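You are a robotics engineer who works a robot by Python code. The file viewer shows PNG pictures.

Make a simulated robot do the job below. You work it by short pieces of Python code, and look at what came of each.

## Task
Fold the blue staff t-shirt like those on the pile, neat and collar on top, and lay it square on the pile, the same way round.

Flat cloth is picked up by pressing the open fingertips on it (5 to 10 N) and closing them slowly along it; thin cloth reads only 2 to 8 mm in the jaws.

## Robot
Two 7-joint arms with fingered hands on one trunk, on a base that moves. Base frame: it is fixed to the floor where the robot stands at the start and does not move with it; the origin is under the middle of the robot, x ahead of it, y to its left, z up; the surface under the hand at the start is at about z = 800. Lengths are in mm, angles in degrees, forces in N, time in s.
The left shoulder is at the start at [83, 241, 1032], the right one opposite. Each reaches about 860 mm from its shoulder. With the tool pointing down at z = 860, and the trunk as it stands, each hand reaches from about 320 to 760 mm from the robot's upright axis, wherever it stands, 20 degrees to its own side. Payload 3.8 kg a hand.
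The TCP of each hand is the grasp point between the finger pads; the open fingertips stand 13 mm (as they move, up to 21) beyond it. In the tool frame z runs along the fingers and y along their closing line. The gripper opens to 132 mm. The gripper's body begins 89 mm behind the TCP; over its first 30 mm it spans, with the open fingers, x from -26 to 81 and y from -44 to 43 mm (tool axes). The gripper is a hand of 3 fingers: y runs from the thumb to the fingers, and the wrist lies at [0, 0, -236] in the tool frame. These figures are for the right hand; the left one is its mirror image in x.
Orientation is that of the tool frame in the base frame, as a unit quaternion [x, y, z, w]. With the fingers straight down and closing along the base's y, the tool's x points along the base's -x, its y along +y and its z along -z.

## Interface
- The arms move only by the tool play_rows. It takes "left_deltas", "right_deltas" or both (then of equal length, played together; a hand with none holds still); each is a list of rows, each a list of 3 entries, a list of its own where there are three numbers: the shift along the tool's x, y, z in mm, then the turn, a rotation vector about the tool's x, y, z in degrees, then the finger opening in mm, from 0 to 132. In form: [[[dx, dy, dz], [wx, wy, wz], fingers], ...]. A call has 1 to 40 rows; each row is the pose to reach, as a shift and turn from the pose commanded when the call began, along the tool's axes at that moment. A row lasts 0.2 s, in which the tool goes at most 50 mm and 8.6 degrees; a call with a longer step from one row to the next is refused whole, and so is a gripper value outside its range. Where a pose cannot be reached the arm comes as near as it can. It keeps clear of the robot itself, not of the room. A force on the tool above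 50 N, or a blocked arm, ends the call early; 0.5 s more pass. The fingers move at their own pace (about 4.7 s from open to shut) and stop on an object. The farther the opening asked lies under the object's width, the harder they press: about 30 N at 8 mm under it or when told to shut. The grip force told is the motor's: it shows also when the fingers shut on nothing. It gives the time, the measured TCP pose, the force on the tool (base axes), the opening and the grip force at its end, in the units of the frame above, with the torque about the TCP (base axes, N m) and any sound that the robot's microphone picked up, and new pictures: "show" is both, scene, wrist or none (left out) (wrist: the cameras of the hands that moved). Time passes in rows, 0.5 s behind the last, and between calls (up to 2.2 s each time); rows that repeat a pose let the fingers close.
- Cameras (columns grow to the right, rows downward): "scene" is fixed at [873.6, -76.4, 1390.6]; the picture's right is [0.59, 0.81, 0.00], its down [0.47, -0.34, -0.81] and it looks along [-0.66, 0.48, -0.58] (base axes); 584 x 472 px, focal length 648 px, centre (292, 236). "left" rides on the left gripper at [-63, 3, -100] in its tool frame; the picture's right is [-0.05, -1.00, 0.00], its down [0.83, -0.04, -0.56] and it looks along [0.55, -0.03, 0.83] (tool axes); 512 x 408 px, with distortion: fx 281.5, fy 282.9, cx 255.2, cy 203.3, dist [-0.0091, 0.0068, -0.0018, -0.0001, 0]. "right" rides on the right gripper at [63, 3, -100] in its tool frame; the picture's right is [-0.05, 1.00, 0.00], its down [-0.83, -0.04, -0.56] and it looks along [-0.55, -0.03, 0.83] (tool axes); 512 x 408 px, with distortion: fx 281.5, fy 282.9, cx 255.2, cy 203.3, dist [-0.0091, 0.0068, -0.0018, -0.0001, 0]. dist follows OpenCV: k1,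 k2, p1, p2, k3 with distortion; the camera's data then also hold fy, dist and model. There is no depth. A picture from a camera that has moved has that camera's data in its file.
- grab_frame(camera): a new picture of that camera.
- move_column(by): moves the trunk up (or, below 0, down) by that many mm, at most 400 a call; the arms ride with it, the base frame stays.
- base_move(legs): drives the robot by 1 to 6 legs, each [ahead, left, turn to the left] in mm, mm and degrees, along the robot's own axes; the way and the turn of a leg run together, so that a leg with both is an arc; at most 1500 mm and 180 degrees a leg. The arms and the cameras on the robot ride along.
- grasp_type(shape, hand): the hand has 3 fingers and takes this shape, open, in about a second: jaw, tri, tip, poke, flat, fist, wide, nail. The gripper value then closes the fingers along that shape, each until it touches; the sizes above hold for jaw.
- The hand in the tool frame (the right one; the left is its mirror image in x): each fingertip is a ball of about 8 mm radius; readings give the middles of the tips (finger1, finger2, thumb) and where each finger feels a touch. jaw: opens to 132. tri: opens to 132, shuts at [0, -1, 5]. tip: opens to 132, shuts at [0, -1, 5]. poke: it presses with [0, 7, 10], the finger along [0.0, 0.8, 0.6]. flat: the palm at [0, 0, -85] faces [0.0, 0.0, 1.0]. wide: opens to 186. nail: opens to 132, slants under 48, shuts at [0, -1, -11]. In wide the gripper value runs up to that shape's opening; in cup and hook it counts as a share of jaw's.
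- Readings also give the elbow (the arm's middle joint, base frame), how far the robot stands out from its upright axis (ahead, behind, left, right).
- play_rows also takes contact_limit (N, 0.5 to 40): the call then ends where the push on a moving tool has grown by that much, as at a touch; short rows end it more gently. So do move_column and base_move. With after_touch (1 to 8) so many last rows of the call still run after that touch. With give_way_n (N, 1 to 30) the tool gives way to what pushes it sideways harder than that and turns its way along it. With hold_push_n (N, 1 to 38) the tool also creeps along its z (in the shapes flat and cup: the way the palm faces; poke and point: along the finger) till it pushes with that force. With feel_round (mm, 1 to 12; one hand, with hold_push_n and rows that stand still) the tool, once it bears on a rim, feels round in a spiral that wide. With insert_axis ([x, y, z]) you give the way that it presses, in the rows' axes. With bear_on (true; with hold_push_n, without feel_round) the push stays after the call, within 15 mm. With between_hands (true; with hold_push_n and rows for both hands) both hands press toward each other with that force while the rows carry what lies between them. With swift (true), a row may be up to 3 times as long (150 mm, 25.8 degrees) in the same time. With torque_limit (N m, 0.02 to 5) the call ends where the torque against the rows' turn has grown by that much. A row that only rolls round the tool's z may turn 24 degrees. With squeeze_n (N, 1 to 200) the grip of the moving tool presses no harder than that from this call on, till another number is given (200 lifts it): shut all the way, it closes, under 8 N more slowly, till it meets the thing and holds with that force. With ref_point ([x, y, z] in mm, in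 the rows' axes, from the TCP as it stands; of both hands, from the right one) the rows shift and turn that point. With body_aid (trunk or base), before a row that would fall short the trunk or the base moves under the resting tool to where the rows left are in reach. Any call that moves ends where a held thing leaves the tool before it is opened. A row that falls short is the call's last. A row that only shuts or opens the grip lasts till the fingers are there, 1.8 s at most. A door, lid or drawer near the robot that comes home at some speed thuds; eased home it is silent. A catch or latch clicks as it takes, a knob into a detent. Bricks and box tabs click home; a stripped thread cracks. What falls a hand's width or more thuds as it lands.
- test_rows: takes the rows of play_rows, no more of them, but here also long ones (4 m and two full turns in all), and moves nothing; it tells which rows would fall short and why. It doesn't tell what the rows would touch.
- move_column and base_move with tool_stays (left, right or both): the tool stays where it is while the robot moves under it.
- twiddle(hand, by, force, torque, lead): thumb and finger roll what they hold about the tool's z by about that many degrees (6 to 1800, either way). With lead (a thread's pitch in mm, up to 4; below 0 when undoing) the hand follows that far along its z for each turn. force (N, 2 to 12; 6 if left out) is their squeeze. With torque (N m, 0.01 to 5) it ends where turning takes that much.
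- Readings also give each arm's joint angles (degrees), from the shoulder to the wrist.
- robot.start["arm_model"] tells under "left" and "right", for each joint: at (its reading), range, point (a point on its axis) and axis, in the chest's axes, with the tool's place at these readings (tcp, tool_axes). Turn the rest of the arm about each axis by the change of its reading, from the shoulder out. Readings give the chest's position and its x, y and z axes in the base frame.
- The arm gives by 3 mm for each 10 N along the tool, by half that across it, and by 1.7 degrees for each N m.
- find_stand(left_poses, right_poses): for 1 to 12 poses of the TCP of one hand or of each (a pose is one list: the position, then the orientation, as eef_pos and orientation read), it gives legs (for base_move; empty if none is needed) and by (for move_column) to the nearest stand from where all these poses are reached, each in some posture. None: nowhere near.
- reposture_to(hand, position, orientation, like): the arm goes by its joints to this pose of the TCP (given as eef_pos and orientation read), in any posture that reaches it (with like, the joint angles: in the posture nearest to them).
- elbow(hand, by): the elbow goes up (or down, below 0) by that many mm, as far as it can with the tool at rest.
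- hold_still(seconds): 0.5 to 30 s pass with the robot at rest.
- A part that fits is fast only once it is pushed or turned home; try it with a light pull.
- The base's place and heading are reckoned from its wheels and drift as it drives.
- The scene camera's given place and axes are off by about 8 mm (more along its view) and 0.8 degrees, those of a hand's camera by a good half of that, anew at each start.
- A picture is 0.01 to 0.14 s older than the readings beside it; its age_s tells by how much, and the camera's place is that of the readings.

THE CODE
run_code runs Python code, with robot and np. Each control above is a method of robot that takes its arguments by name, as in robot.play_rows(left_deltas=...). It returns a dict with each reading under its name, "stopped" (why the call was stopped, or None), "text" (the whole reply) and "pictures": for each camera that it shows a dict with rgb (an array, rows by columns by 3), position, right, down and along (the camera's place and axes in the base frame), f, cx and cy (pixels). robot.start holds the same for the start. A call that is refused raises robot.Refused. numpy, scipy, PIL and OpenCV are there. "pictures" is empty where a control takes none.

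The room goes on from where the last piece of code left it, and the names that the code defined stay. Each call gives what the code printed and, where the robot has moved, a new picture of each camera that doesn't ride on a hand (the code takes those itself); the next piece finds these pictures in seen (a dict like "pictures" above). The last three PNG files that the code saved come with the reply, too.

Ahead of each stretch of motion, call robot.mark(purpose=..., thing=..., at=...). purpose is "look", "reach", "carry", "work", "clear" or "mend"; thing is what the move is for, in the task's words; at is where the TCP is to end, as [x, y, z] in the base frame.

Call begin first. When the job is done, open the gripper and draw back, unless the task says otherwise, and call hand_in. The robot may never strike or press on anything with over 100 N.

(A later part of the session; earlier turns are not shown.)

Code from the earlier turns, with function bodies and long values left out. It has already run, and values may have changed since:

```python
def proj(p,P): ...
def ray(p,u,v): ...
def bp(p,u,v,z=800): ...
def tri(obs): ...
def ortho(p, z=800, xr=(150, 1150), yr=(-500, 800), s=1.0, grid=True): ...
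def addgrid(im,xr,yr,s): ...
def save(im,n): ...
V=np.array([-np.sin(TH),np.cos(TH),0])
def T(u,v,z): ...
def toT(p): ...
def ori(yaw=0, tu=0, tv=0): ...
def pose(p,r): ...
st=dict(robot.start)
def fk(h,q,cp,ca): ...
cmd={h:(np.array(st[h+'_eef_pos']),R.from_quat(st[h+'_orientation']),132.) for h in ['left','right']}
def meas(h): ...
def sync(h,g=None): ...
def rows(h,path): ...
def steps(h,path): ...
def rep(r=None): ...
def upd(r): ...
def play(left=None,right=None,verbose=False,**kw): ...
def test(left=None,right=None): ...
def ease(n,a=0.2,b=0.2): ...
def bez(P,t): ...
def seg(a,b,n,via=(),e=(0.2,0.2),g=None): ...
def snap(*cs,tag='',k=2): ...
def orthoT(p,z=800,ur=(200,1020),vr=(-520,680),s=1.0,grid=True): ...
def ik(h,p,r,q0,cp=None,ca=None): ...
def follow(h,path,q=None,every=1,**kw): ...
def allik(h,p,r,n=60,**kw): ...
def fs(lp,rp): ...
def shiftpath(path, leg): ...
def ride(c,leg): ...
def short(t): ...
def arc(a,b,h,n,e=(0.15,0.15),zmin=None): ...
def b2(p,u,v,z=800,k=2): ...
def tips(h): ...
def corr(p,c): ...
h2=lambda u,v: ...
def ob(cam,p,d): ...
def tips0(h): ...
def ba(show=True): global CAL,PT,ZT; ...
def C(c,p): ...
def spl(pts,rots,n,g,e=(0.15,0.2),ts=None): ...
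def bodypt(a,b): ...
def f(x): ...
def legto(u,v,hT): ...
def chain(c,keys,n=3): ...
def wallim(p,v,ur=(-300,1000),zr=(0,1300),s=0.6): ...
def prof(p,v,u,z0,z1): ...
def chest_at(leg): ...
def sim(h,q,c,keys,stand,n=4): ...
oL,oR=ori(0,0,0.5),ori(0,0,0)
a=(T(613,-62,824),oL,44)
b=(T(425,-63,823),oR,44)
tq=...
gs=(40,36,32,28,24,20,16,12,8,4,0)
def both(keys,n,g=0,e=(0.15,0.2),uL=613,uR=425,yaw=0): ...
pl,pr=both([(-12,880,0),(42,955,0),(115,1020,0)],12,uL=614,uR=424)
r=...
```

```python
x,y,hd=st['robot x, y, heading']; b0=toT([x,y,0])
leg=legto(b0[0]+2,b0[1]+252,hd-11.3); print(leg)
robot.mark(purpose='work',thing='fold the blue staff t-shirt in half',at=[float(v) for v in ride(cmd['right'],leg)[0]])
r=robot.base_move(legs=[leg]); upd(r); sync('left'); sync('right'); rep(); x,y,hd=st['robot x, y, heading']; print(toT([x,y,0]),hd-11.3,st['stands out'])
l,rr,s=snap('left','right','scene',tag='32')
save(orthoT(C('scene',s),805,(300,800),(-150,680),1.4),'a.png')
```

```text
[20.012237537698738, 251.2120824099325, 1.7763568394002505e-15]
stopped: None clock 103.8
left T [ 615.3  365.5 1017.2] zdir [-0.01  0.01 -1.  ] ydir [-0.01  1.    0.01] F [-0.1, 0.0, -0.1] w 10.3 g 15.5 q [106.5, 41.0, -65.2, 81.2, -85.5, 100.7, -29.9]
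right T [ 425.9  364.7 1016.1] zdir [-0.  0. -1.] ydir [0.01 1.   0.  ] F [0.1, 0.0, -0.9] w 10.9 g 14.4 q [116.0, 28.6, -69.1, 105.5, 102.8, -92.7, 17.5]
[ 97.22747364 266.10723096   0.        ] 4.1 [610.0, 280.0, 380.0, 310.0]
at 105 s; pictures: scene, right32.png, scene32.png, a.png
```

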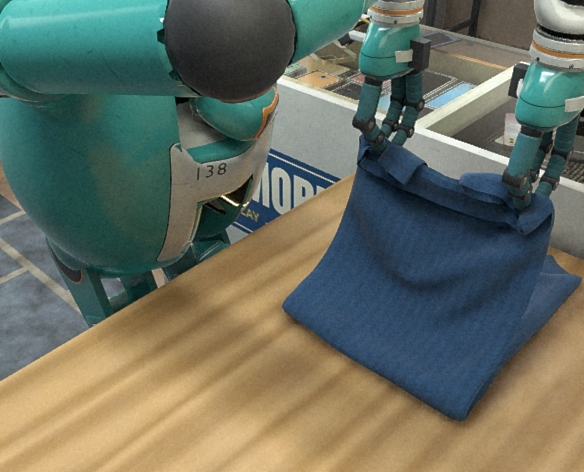

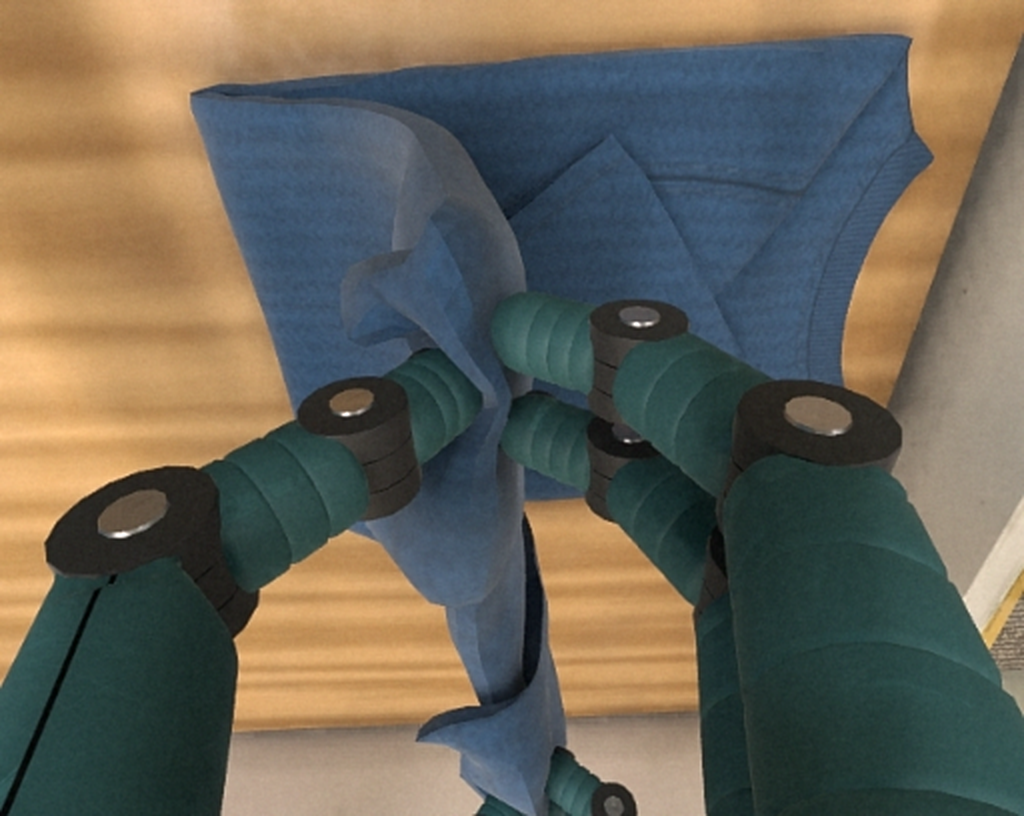

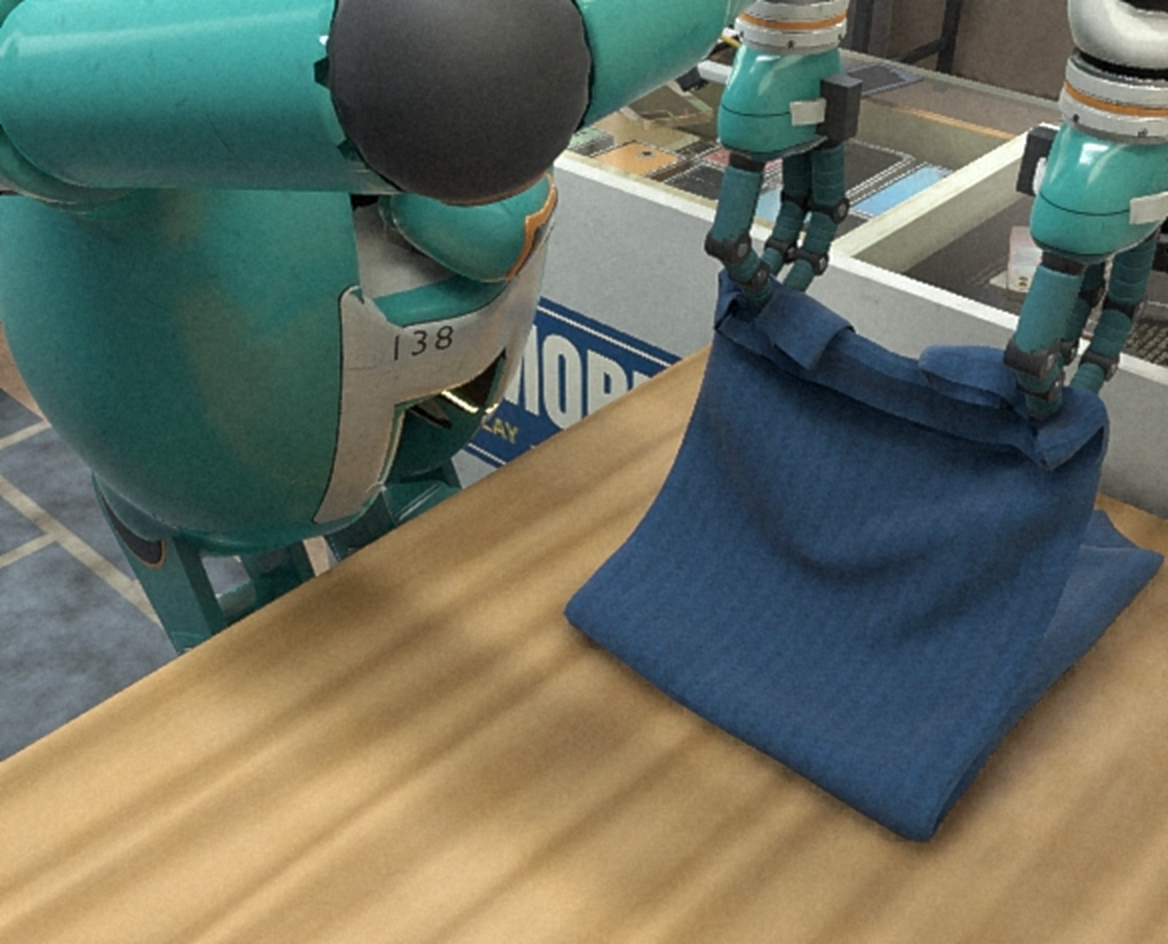

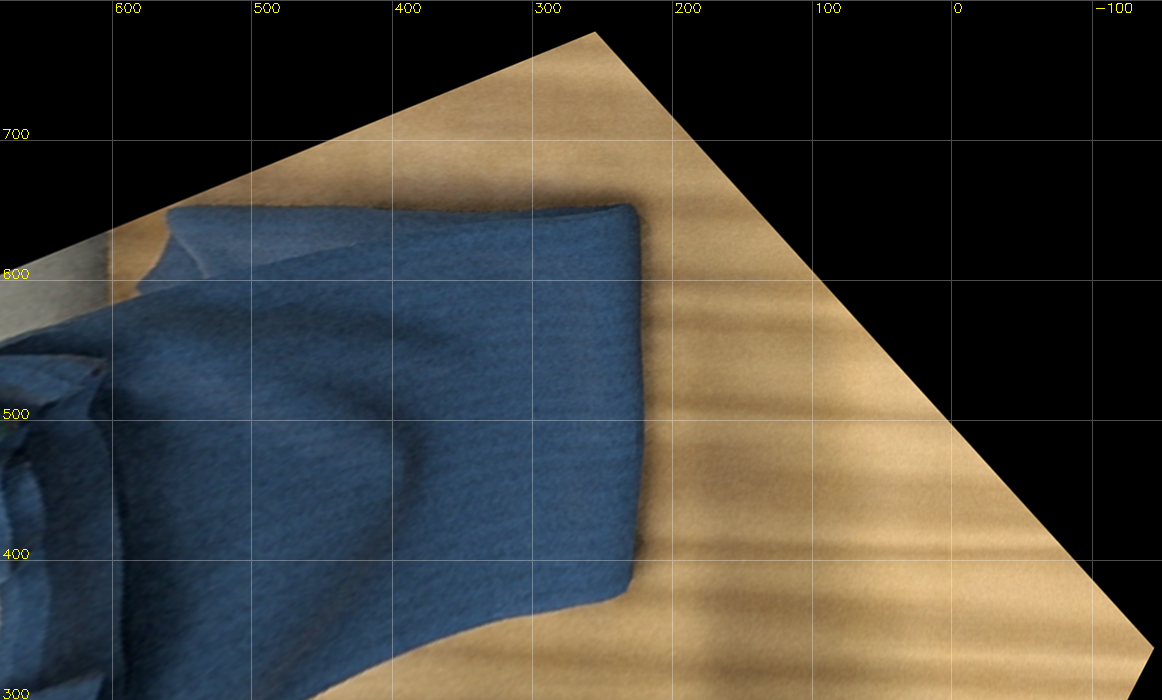

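```python
Rc,Lc=C('right',rr),C('left',l)
print('counter',b2(Rc,1023,35,801),b2(Rc,895,380,801),'shoulder',b2(Rc,908,38,804),'collar',b2(Rc,933,157,802),'crease',b2(Rc,192,95,808),'edge',b2(Rc,550,60,805))
save(np.hstack([orthoT(Lc,805,(340,720),(190,660),1.8),orthoT(Rc,805,(340,720),(190,660),1.8)]),'a.png')
pl,pr=both([(420,965,-4),(470,905,-9),(503,846,-12)],12,uL=615,uR=424)
r=test(left=pl,right=pr)
```

```text
counter [381.7 612.3 801. ] [567.1 612.6 801. ] shoulder [379.3 557.3 804. ] collar [432.1 588.6 802. ] crease [382.3 222.6 808. ] edge [378.1 392.  805. ]
L steps (np.float64(24.0), np.float64(1.6))
R steps (np.float64(24.0), np.float64(1.6))
every row is in reach
left fingertips at the last pose, as now bent (base frame): [[514.0, 625.0, 840.0], [491.0, 619.0, 840.0], [506.0, 605.0, 846.0]]
right fingertips at the last pose, as now bent (base frame): [[304.0, 582.0, 842.0], [328.0, 586.0, 841.0], [320.0, 566.0, 847.0]]
at 105 s; pictures: scene, a.png
```

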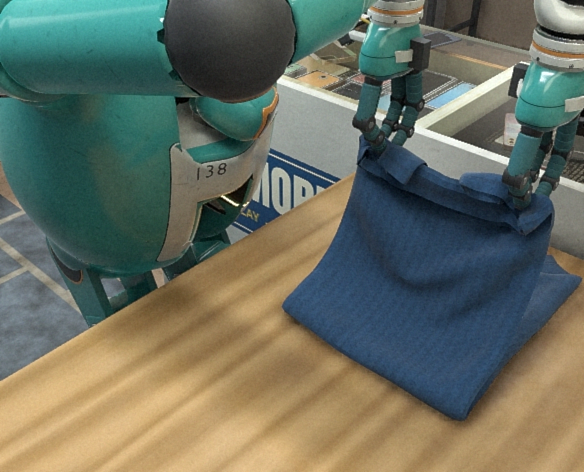

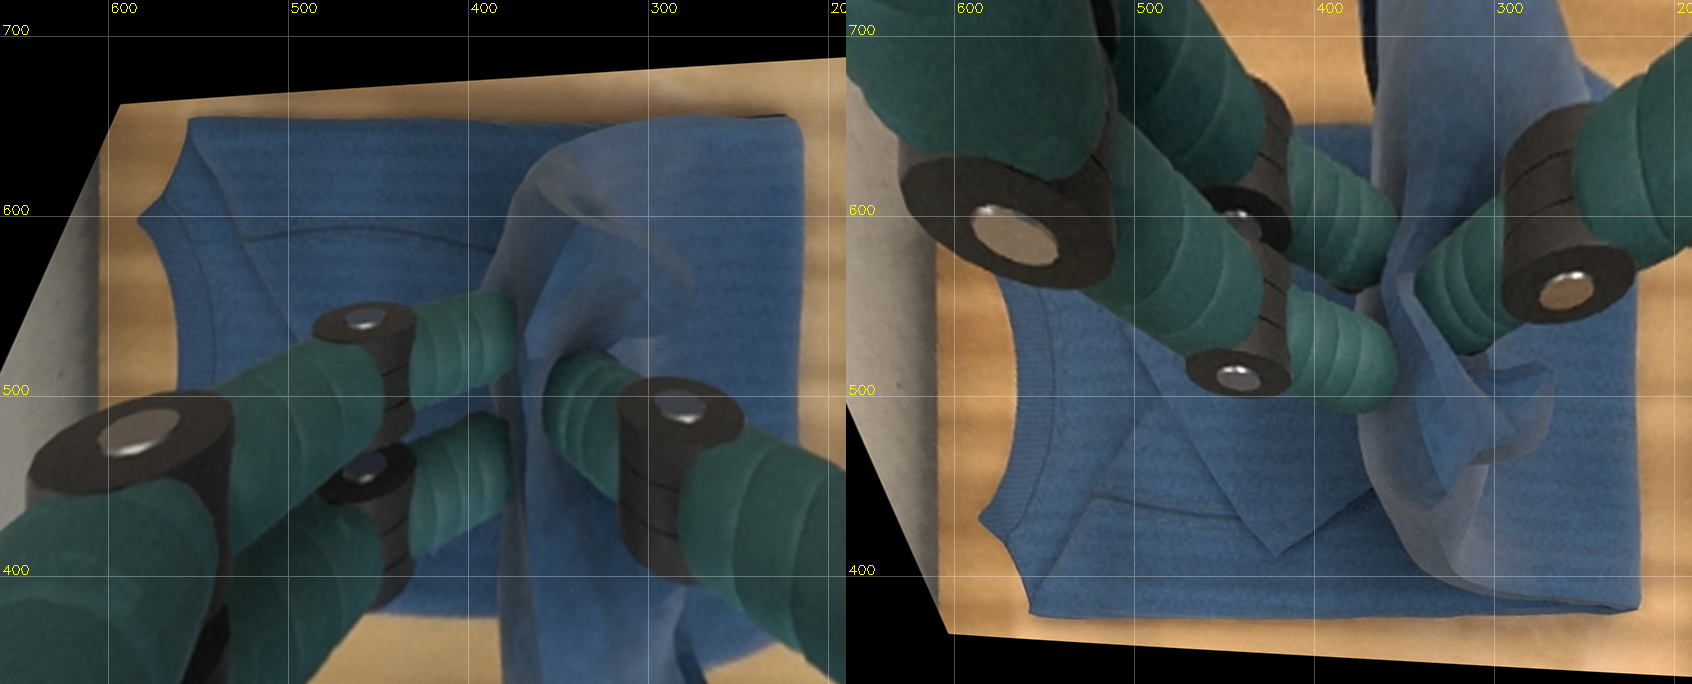

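```python
pl,pr=both([(418,963,-4),(466,903,-9),(498,845,-12)],12,uL=612,uR=421)
robot.mark(purpose='work',thing='fold the blue staff t-shirt in half',at=[float(x) for x in pr[-1][0]])
r=play(left=pl,right=pr)
l,rr,s=snap('left','right','scene',tag='33')
save(orthoT(C('scene',s),810,(300,800),(-150,680),1.4),'a.png')
```

```text
stopped: None clock 108.6
left T [612.1 497.6 845. ] zdir [-0.   -0.2  -0.98] ydir [ 0.    0.98 -0.2 ] F [0.0, -0.7, 0.4] w 10.3 g 15.0 q [79.5, 58.6, -63.3, 88.7, -89.6, 78.0, -49.1]
right T [421.4 497.5 846.2] zdir [-0.   -0.21 -0.98] ydir [-0.    0.98 -0.21] F [0.4, -0.2, 0.0] w 10.7 g 15.1 q [111.7, -10.0, -85.1, 57.3, 94.2, -90.0, 3.8]
at 109 s; pictures: scene, right33.png, scene33.png, a.png
```

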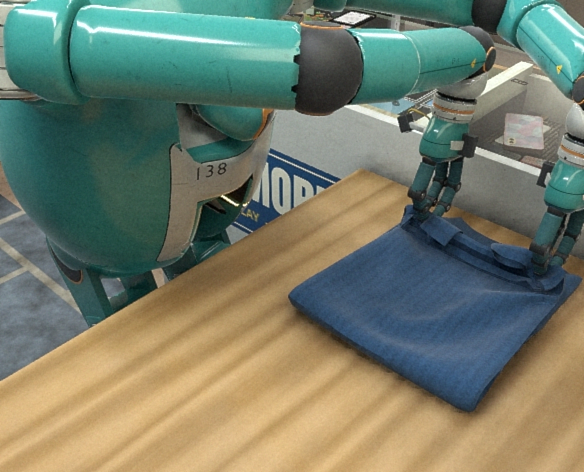

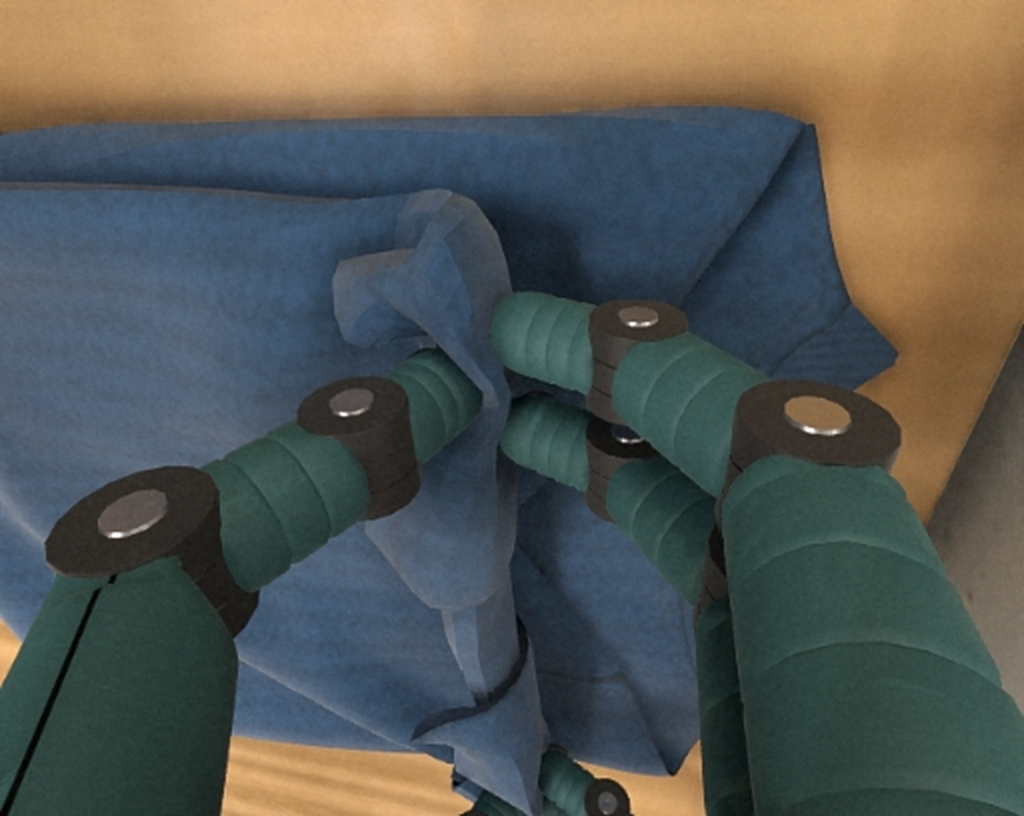

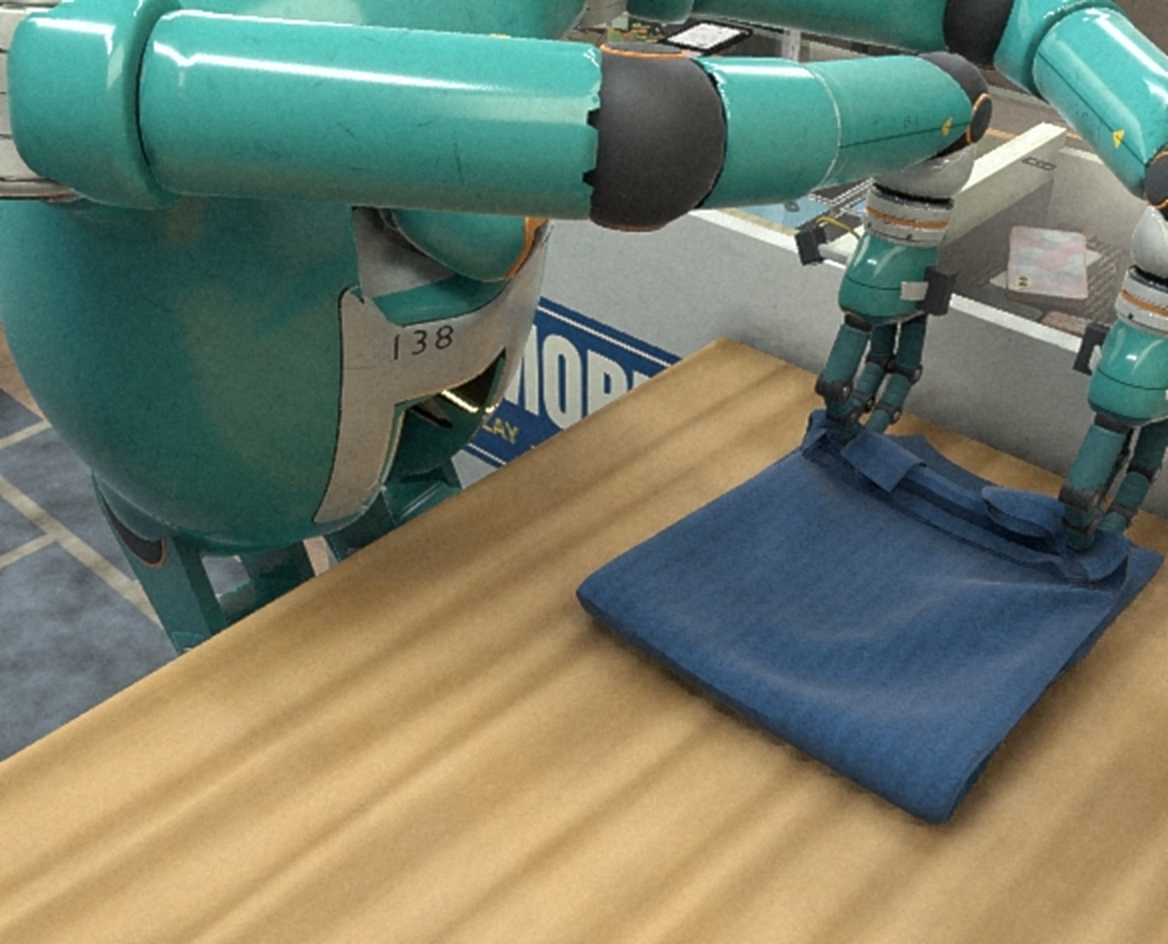

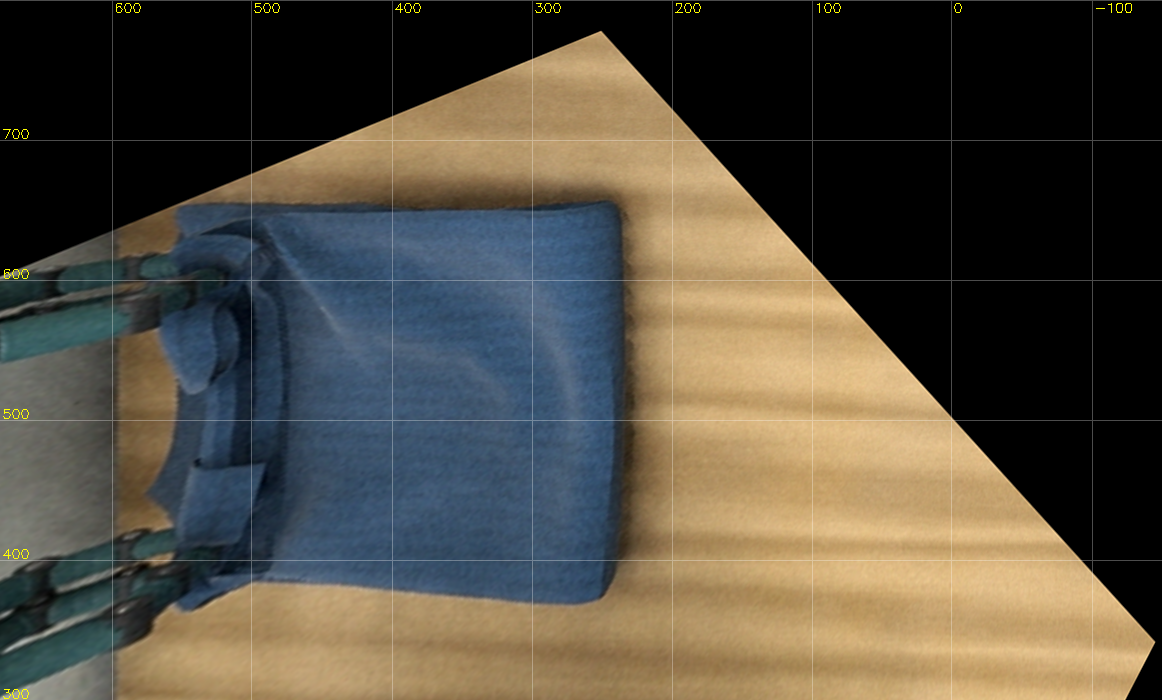

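```python
pl=seg(cmd['left'],(T(612,499,836),ori(0,0,-6),36),6,g=36); pr=seg(cmd['right'],(T(421,499,835),ori(0,0,-6),36),6,g=36)
robot.mark(purpose='work',thing='lay down the hem of the blue staff t-shirt',at=[float(x) for x in pr[-1][0]])
r=play(left=pl,right=pr)
l,rr,s=snap('left','right','scene',tag='34')
```

```text
stopped: None clock 110.3
left T [611.8 499.2 836.1] zdir [-0.   -0.11 -0.99] ydir [ 0.    0.99 -0.11] F [-0.1, -0.2, 0.7] w 35.3 g 0.1 q [81.2, 56.7, -66.0, 88.7, -93.7, 80.1, -45.9]
right T [421.1 498.7 835.6] zdir [ 0.   -0.1  -0.99] ydir [ 0.    0.99 -0.1 ] F [-0.3, -0.1, 0.0] w 37.2 g 0.1 q [109.2, -5.2, -85.0, 66.1, 91.0, -83.9, 7.6]
at 111 s; pictures: scene, left34.png, right34.png, scene34.png
```

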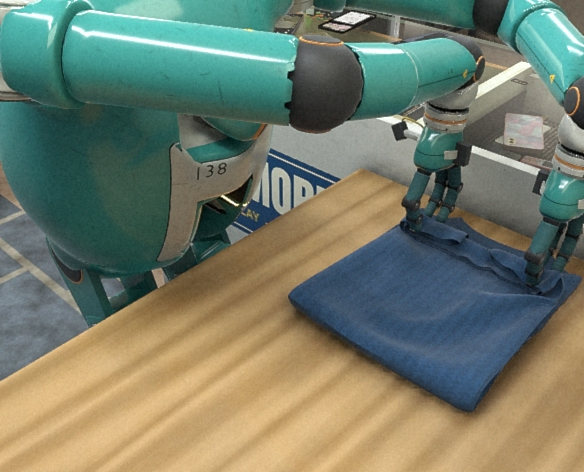

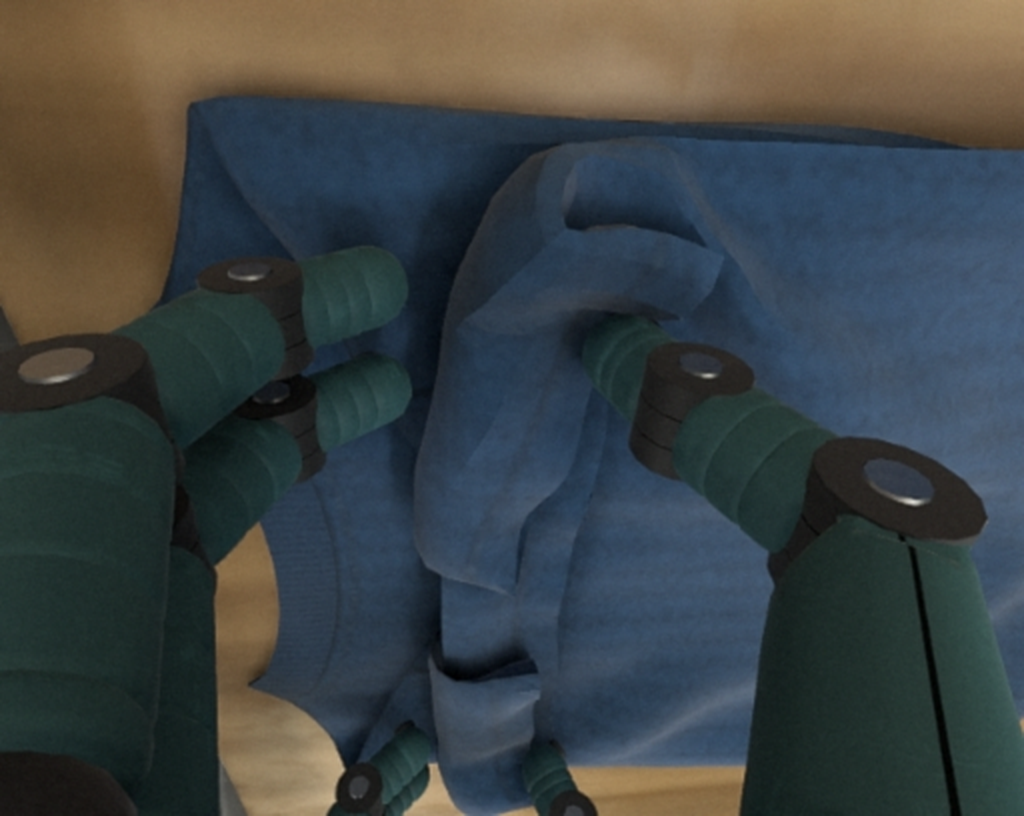

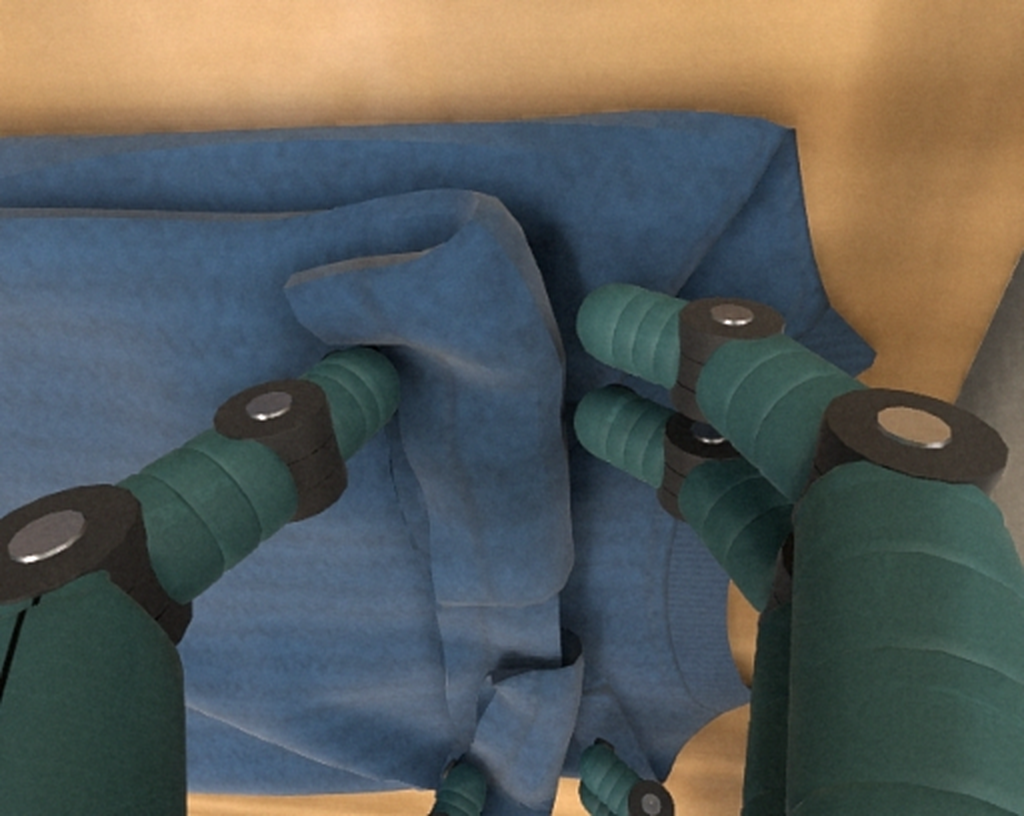

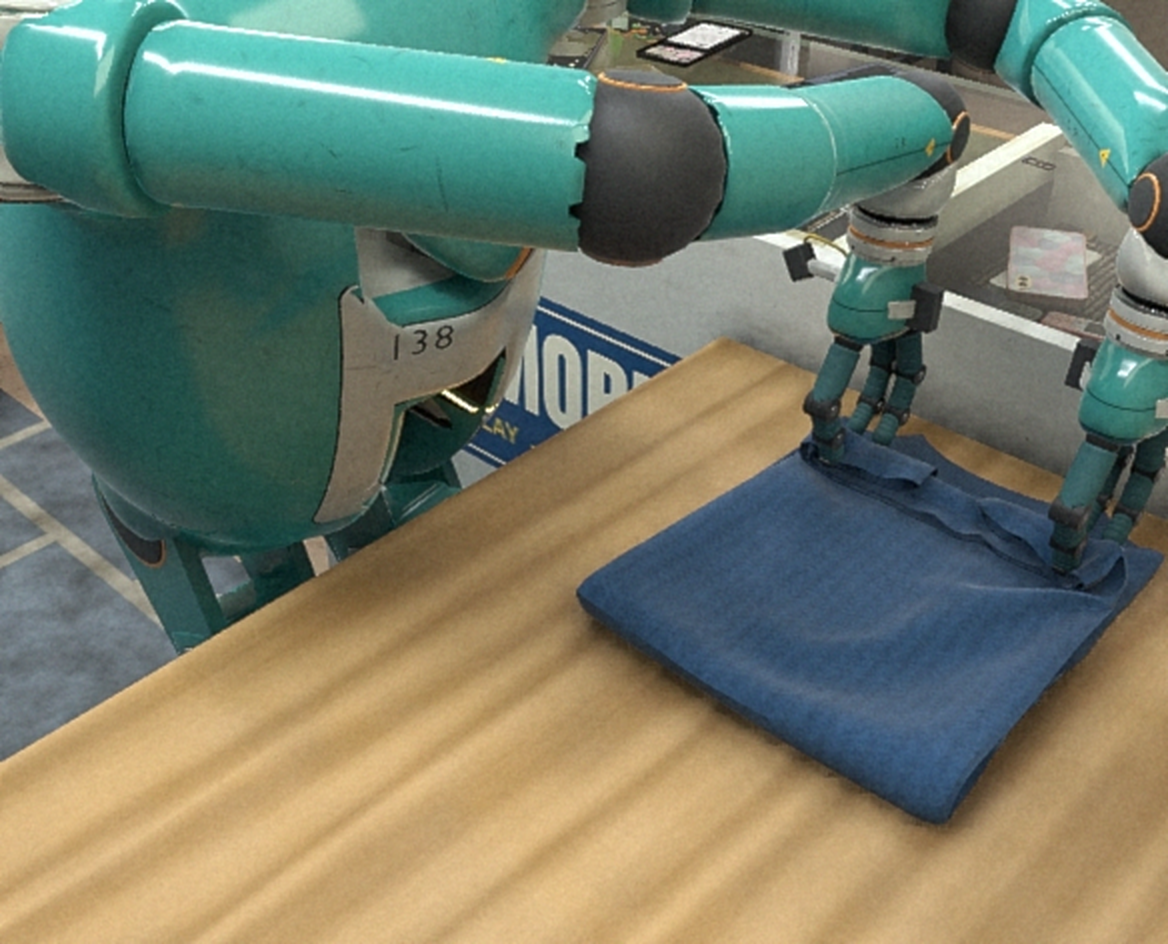

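```python
def thumbpath(h,u,dz,keys,n):
    off=np.array(st[h+'_fingertips'][2])
    p0,r0,_=cmd[h]
    path=spl([p0+r0.apply(off)]+[T(u,v,z+dz) for v,z,t in keys],[r0]+[ori(0,0,t) for v,z,t in keys],n,36,ts=[0,0.3,0.53,0.76,1])
    return [(p-r.apply(off),r,g) for p,r,g in path]
keys=[(466,820.5,8),(484,819.5,17),(510,819.5,24),(535,819.5,30)]
pl=thumbpath('left',612,3,keys,14); pr=thumbpath('right',421,0,keys,14)
r=test(left=pl,right=pr)
for p,q,g in pr: print(toT(p+q.apply([0,-27,4])).round()[1:],end='')
if 'fall short' not in r['text']:
    robot.mark(purpose='work',thing='smooth the hem of the blue staff t-shirt',at=[float(x) for x in pr[-1][0]])
    r=play(left=pl,right=pr)
    l,rr,s=snap('left','right','scene',tag='35')
```

```text
L steps (np.float64(9.4), np.float64(4.1))
R steps (np.float64(9.4), np.float64(4.1))
every row is in reach
left fingertips at the last pose, as now bent (base frame): [[497.0, 693.0, 848.0], [474.0, 688.0, 849.0], [495.0, 645.0, 823.0]]
right fingertips at the last pose, as now bent (base frame): [[288.0, 650.0, 846.0], [312.0, 655.0, 846.0], [309.0, 607.0, 821.0]]
[471. 833.][468. 829.][466. 825.][465. 822.][468. 820.][474. 819.][482. 820.][492. 820.][502. 820.][512. 820.][521. 820.][529. 820.][533. 820.][535. 820.]stopped: None clock 114.2
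left T [611.4 556.5 839.7] zdir [ 0.    0.5  -0.87] ydir [-0.    0.87  0.5 ] F [-0.5, 0.4, -0.4] w 35.5 g 0.0 q [91.6, 47.1, -82.5, 86.2, -110.9, 100.1, -34.3]
right T [421.3 555.8 837.9] zdir [ 0.    0.5  -0.87] ydir [0.   0.87 0.5 ] F [0.3, -0.1, -0.4] w 37.2 g 0.1 q [97.7, 8.5, -82.7, 88.3, 69.4, -53.4, 18.6]
at 114 s; pictures: scene, left35.png, right35.png, scene35.png
```

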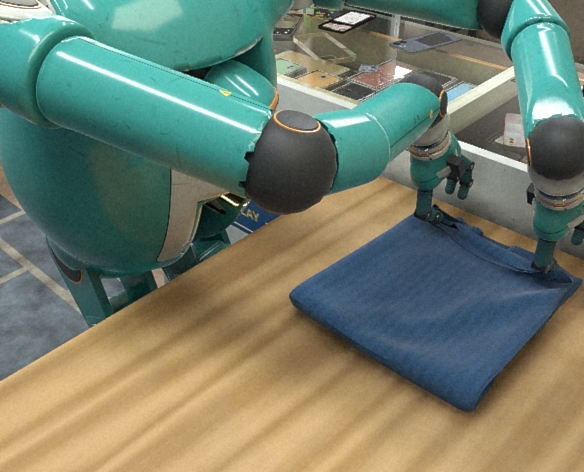

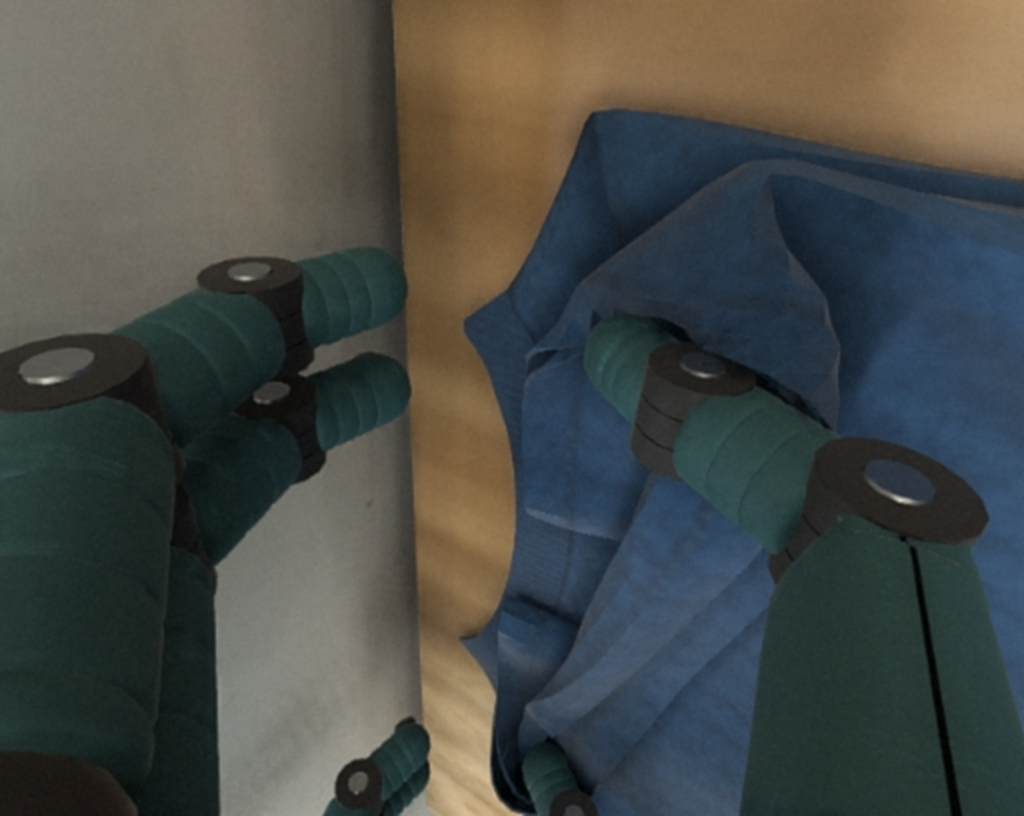

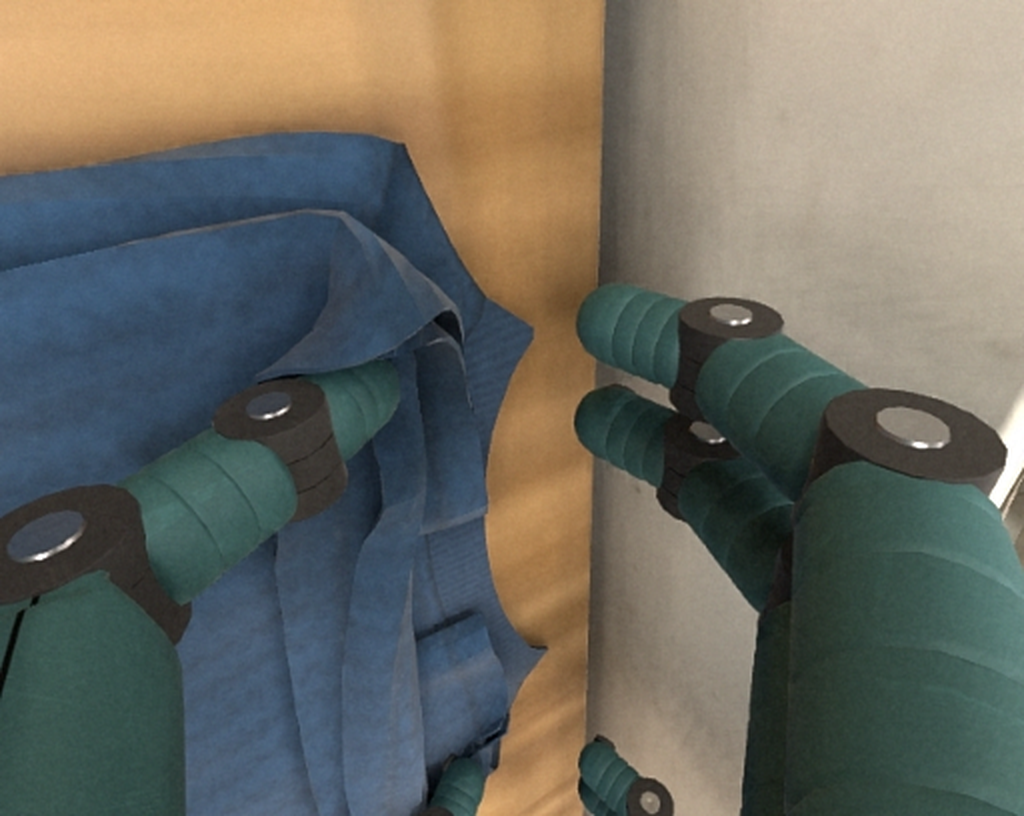

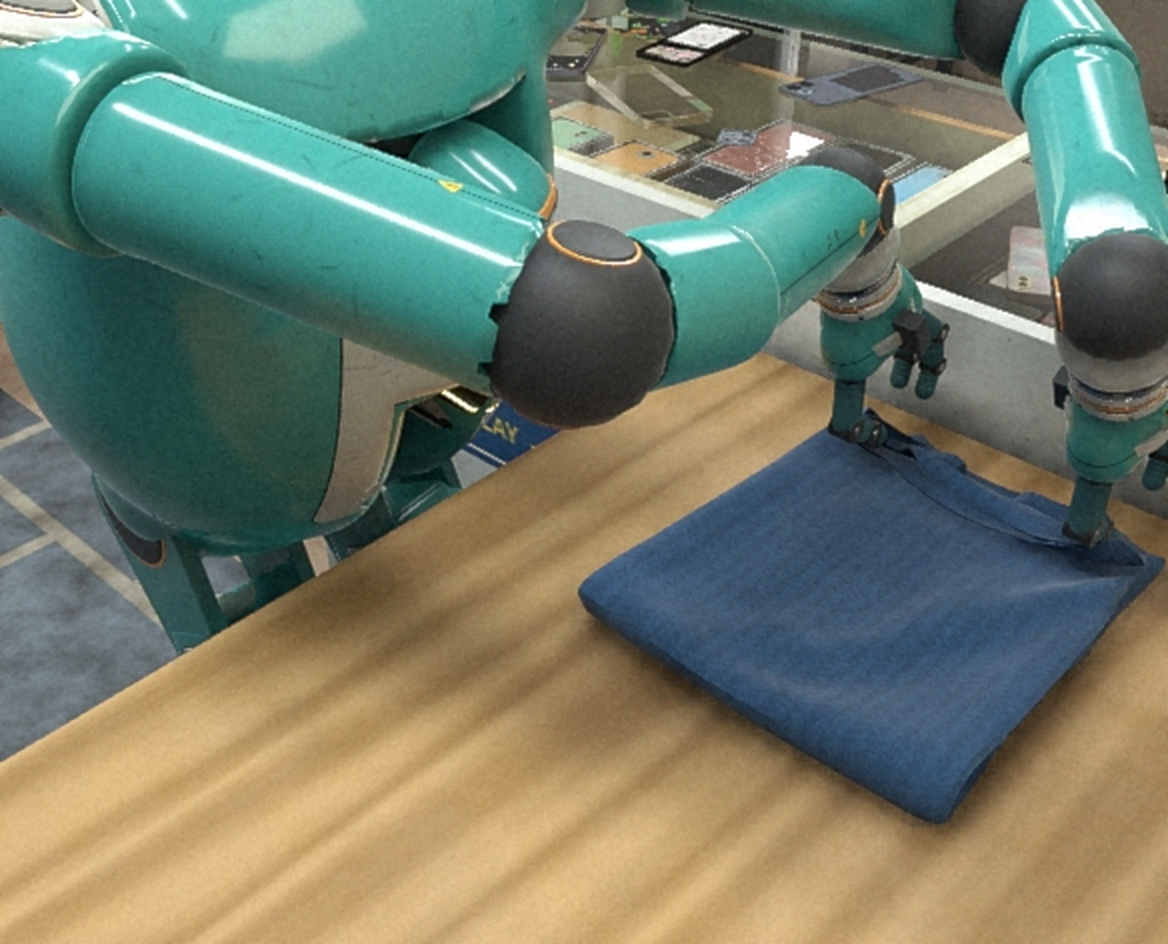

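```python
o=ori(0,0,30)
pl=seg(cmd['left'],(T(650,558,841),o,36),7); pr=seg(cmd['right'],(T(386,558,838),o,36),7)
r=test(left=pl,right=pr)
if 'fall short' not in r['text']:
    robot.mark(purpose='work',thing='smooth the hem corners of the blue staff t-shirt',at=[float(x) for x in pr[-1][0]])
    r=play(left=pl,right=pr)
    l,rr,s=snap('left','right','scene',tag='36')
```

```text
L steps (np.float64(6.7), np.float64(0.0))
R steps (np.float64(6.2), np.float64(0.0))
every row is in reach
left fingertips at the last pose, as now bent (base frame): [[535.0, 702.0, 849.0], [511.0, 697.0, 850.0], [532.0, 653.0, 824.0]]
right fingertips at the last pose, as now bent (base frame): [[253.0, 645.0, 848.0], [276.0, 649.0, 848.0], [274.0, 602.0, 822.0]]
stopped: None clock 115.9
left T [649.5 557.8 840.9] zdir [ 0.    0.5  -0.86] ydir [-0.    0.86  0.5 ] F [-0.4, 0.5, -0.5] w 37.4 g 0.0 q [93.1, 42.6, -82.7, 74.3, -111.4, 98.1, -41.2]
right T [386.7 557.6 838.9] zdir [ 0.    0.5  -0.87] ydir [0.   0.87 0.5 ] F [1.3, -0.4, 0.1] w 35.1 g 0.1 q [97.7, 6.9, -83.1, 92.8, 64.9, -55.4, 25.8]
at 117 s; pictures: scene, left36.png, right36.png, scene36.png
```

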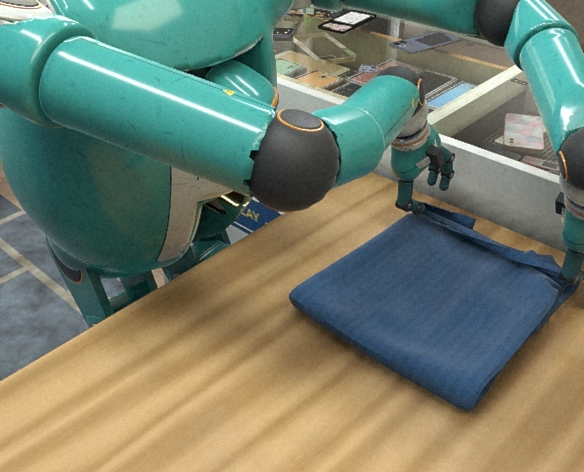

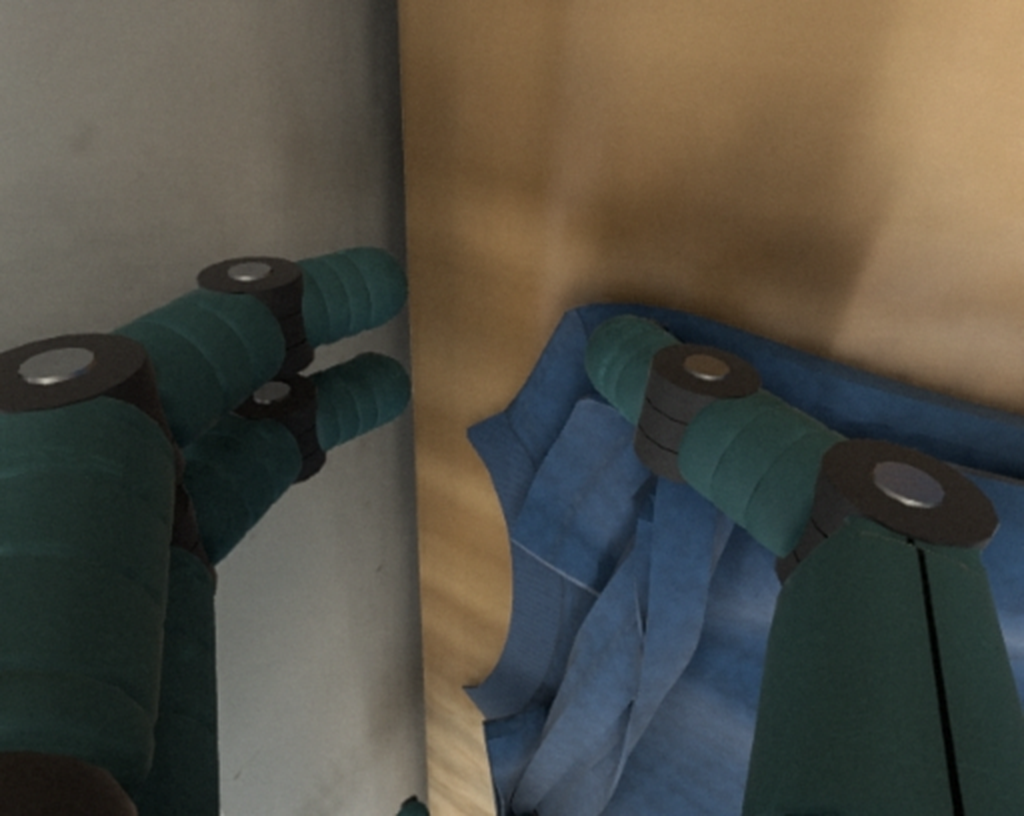

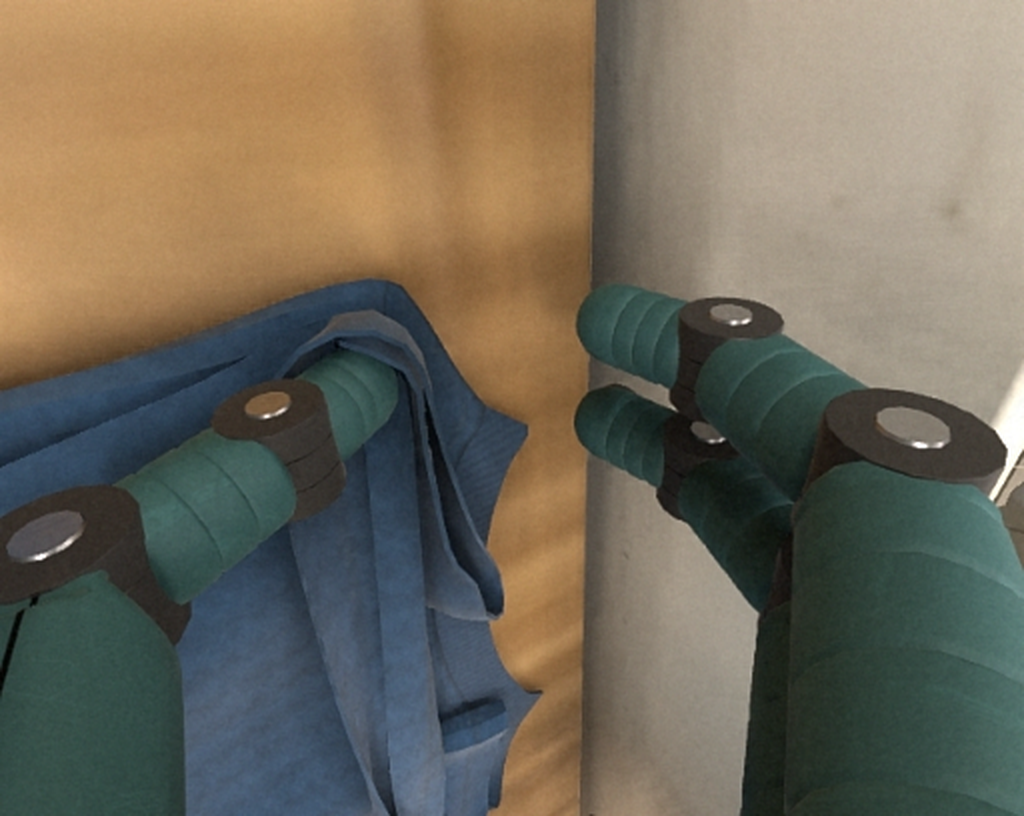

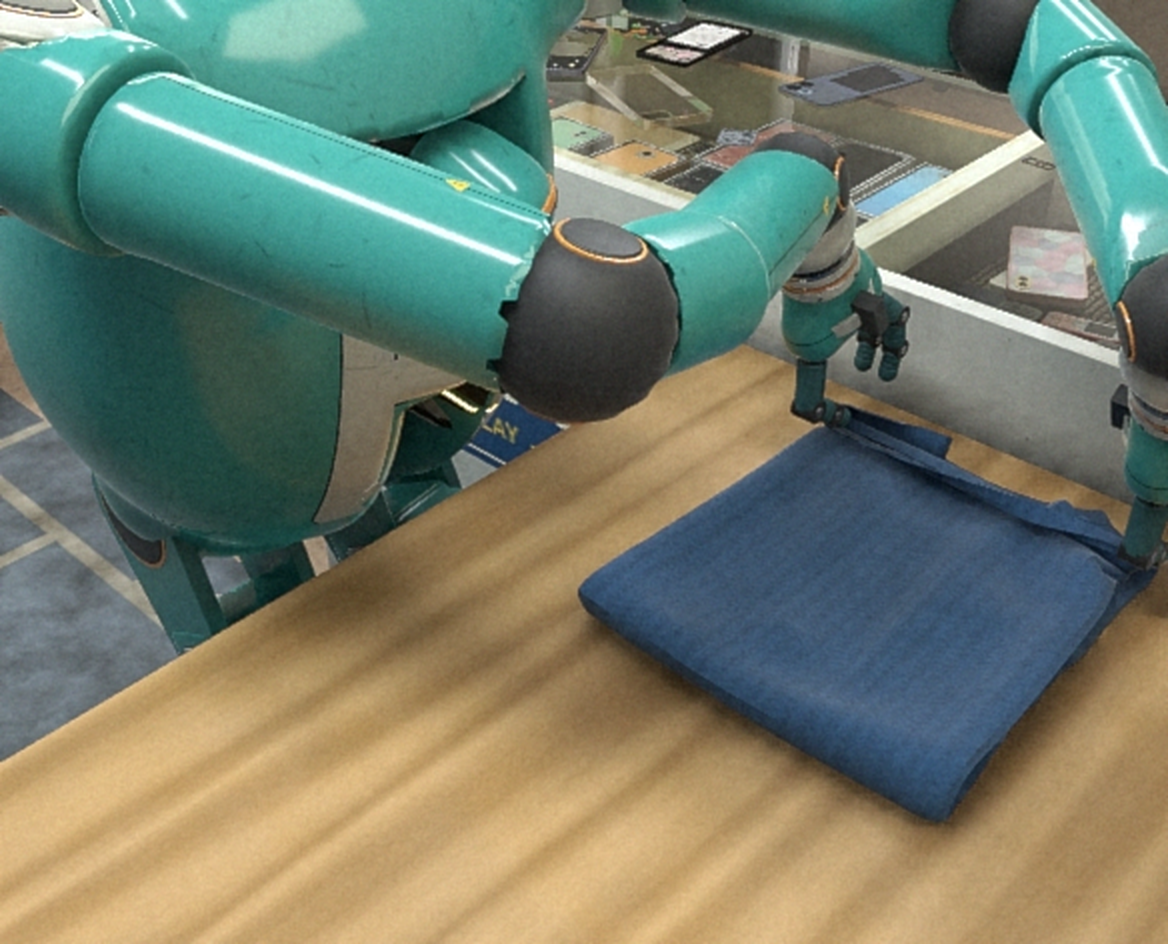

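```python
pr=spl([cmd['right'][0],T(386,562,846),T(380,565,858),T(378,555,885),T(385,520,915)],[o,o,o,ori(0,0,24),ori(0,0,12)],12,[36,16,14,14,24])
pl=spl([cmd['left'][0],T(651,557,848),T(651,554,860),T(648,545,885),T(640,520,915)],[o,o,o,ori(0,0,24),ori(0,0,12)],12,36)
r=test(left=pl,right=pr)
if 'fall short' not in r['text']:
    robot.mark(purpose='clear',thing='hem of the blue staff t-shirt',at=[float(x) for x in pr[-1][0]])
    r=play(left=pl,right=pr)
    l,rr,s=snap('left','right','scene',tag='37')
```

```text
L steps (np.float64(16.2), np.float64(4.8))
R steps (np.float64(18.9), np.float64(4.8))
every row is in reach
left fingertips at the last pose, as now bent (base frame): [[532.0, 664.0, 915.0], [509.0, 659.0, 916.0], [531.0, 610.0, 906.0]]
right fingertips at the last pose, as now bent (base frame): [[259.0, 609.0, 916.0], [283.0, 613.0, 916.0], [281.0, 560.0, 906.0]]
stopped: None clock 122.4
left T [639.8 520.1 915.2] zdir [ 0.    0.21 -0.98] ydir [0.   0.98 0.21] F [-0.2, 0.2, -0.5] w 37.6 g 0.1 q [95.4, 51.5, -71.4, 82.9, -98.4, 97.2, -42.8]
right T [384.5 519.4 916.3] zdir [-0.    0.21 -0.98] ydir [-0.    0.98  0.21] F [-0.4, 0.3, -0.6] w 23.9 g 0.1 q [111.1, 6.2, -76.2, 89.9, 86.1, -75.5, 21.3]
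at 122 s; pictures: scene, left37.png, right37.png, scene37.png
```

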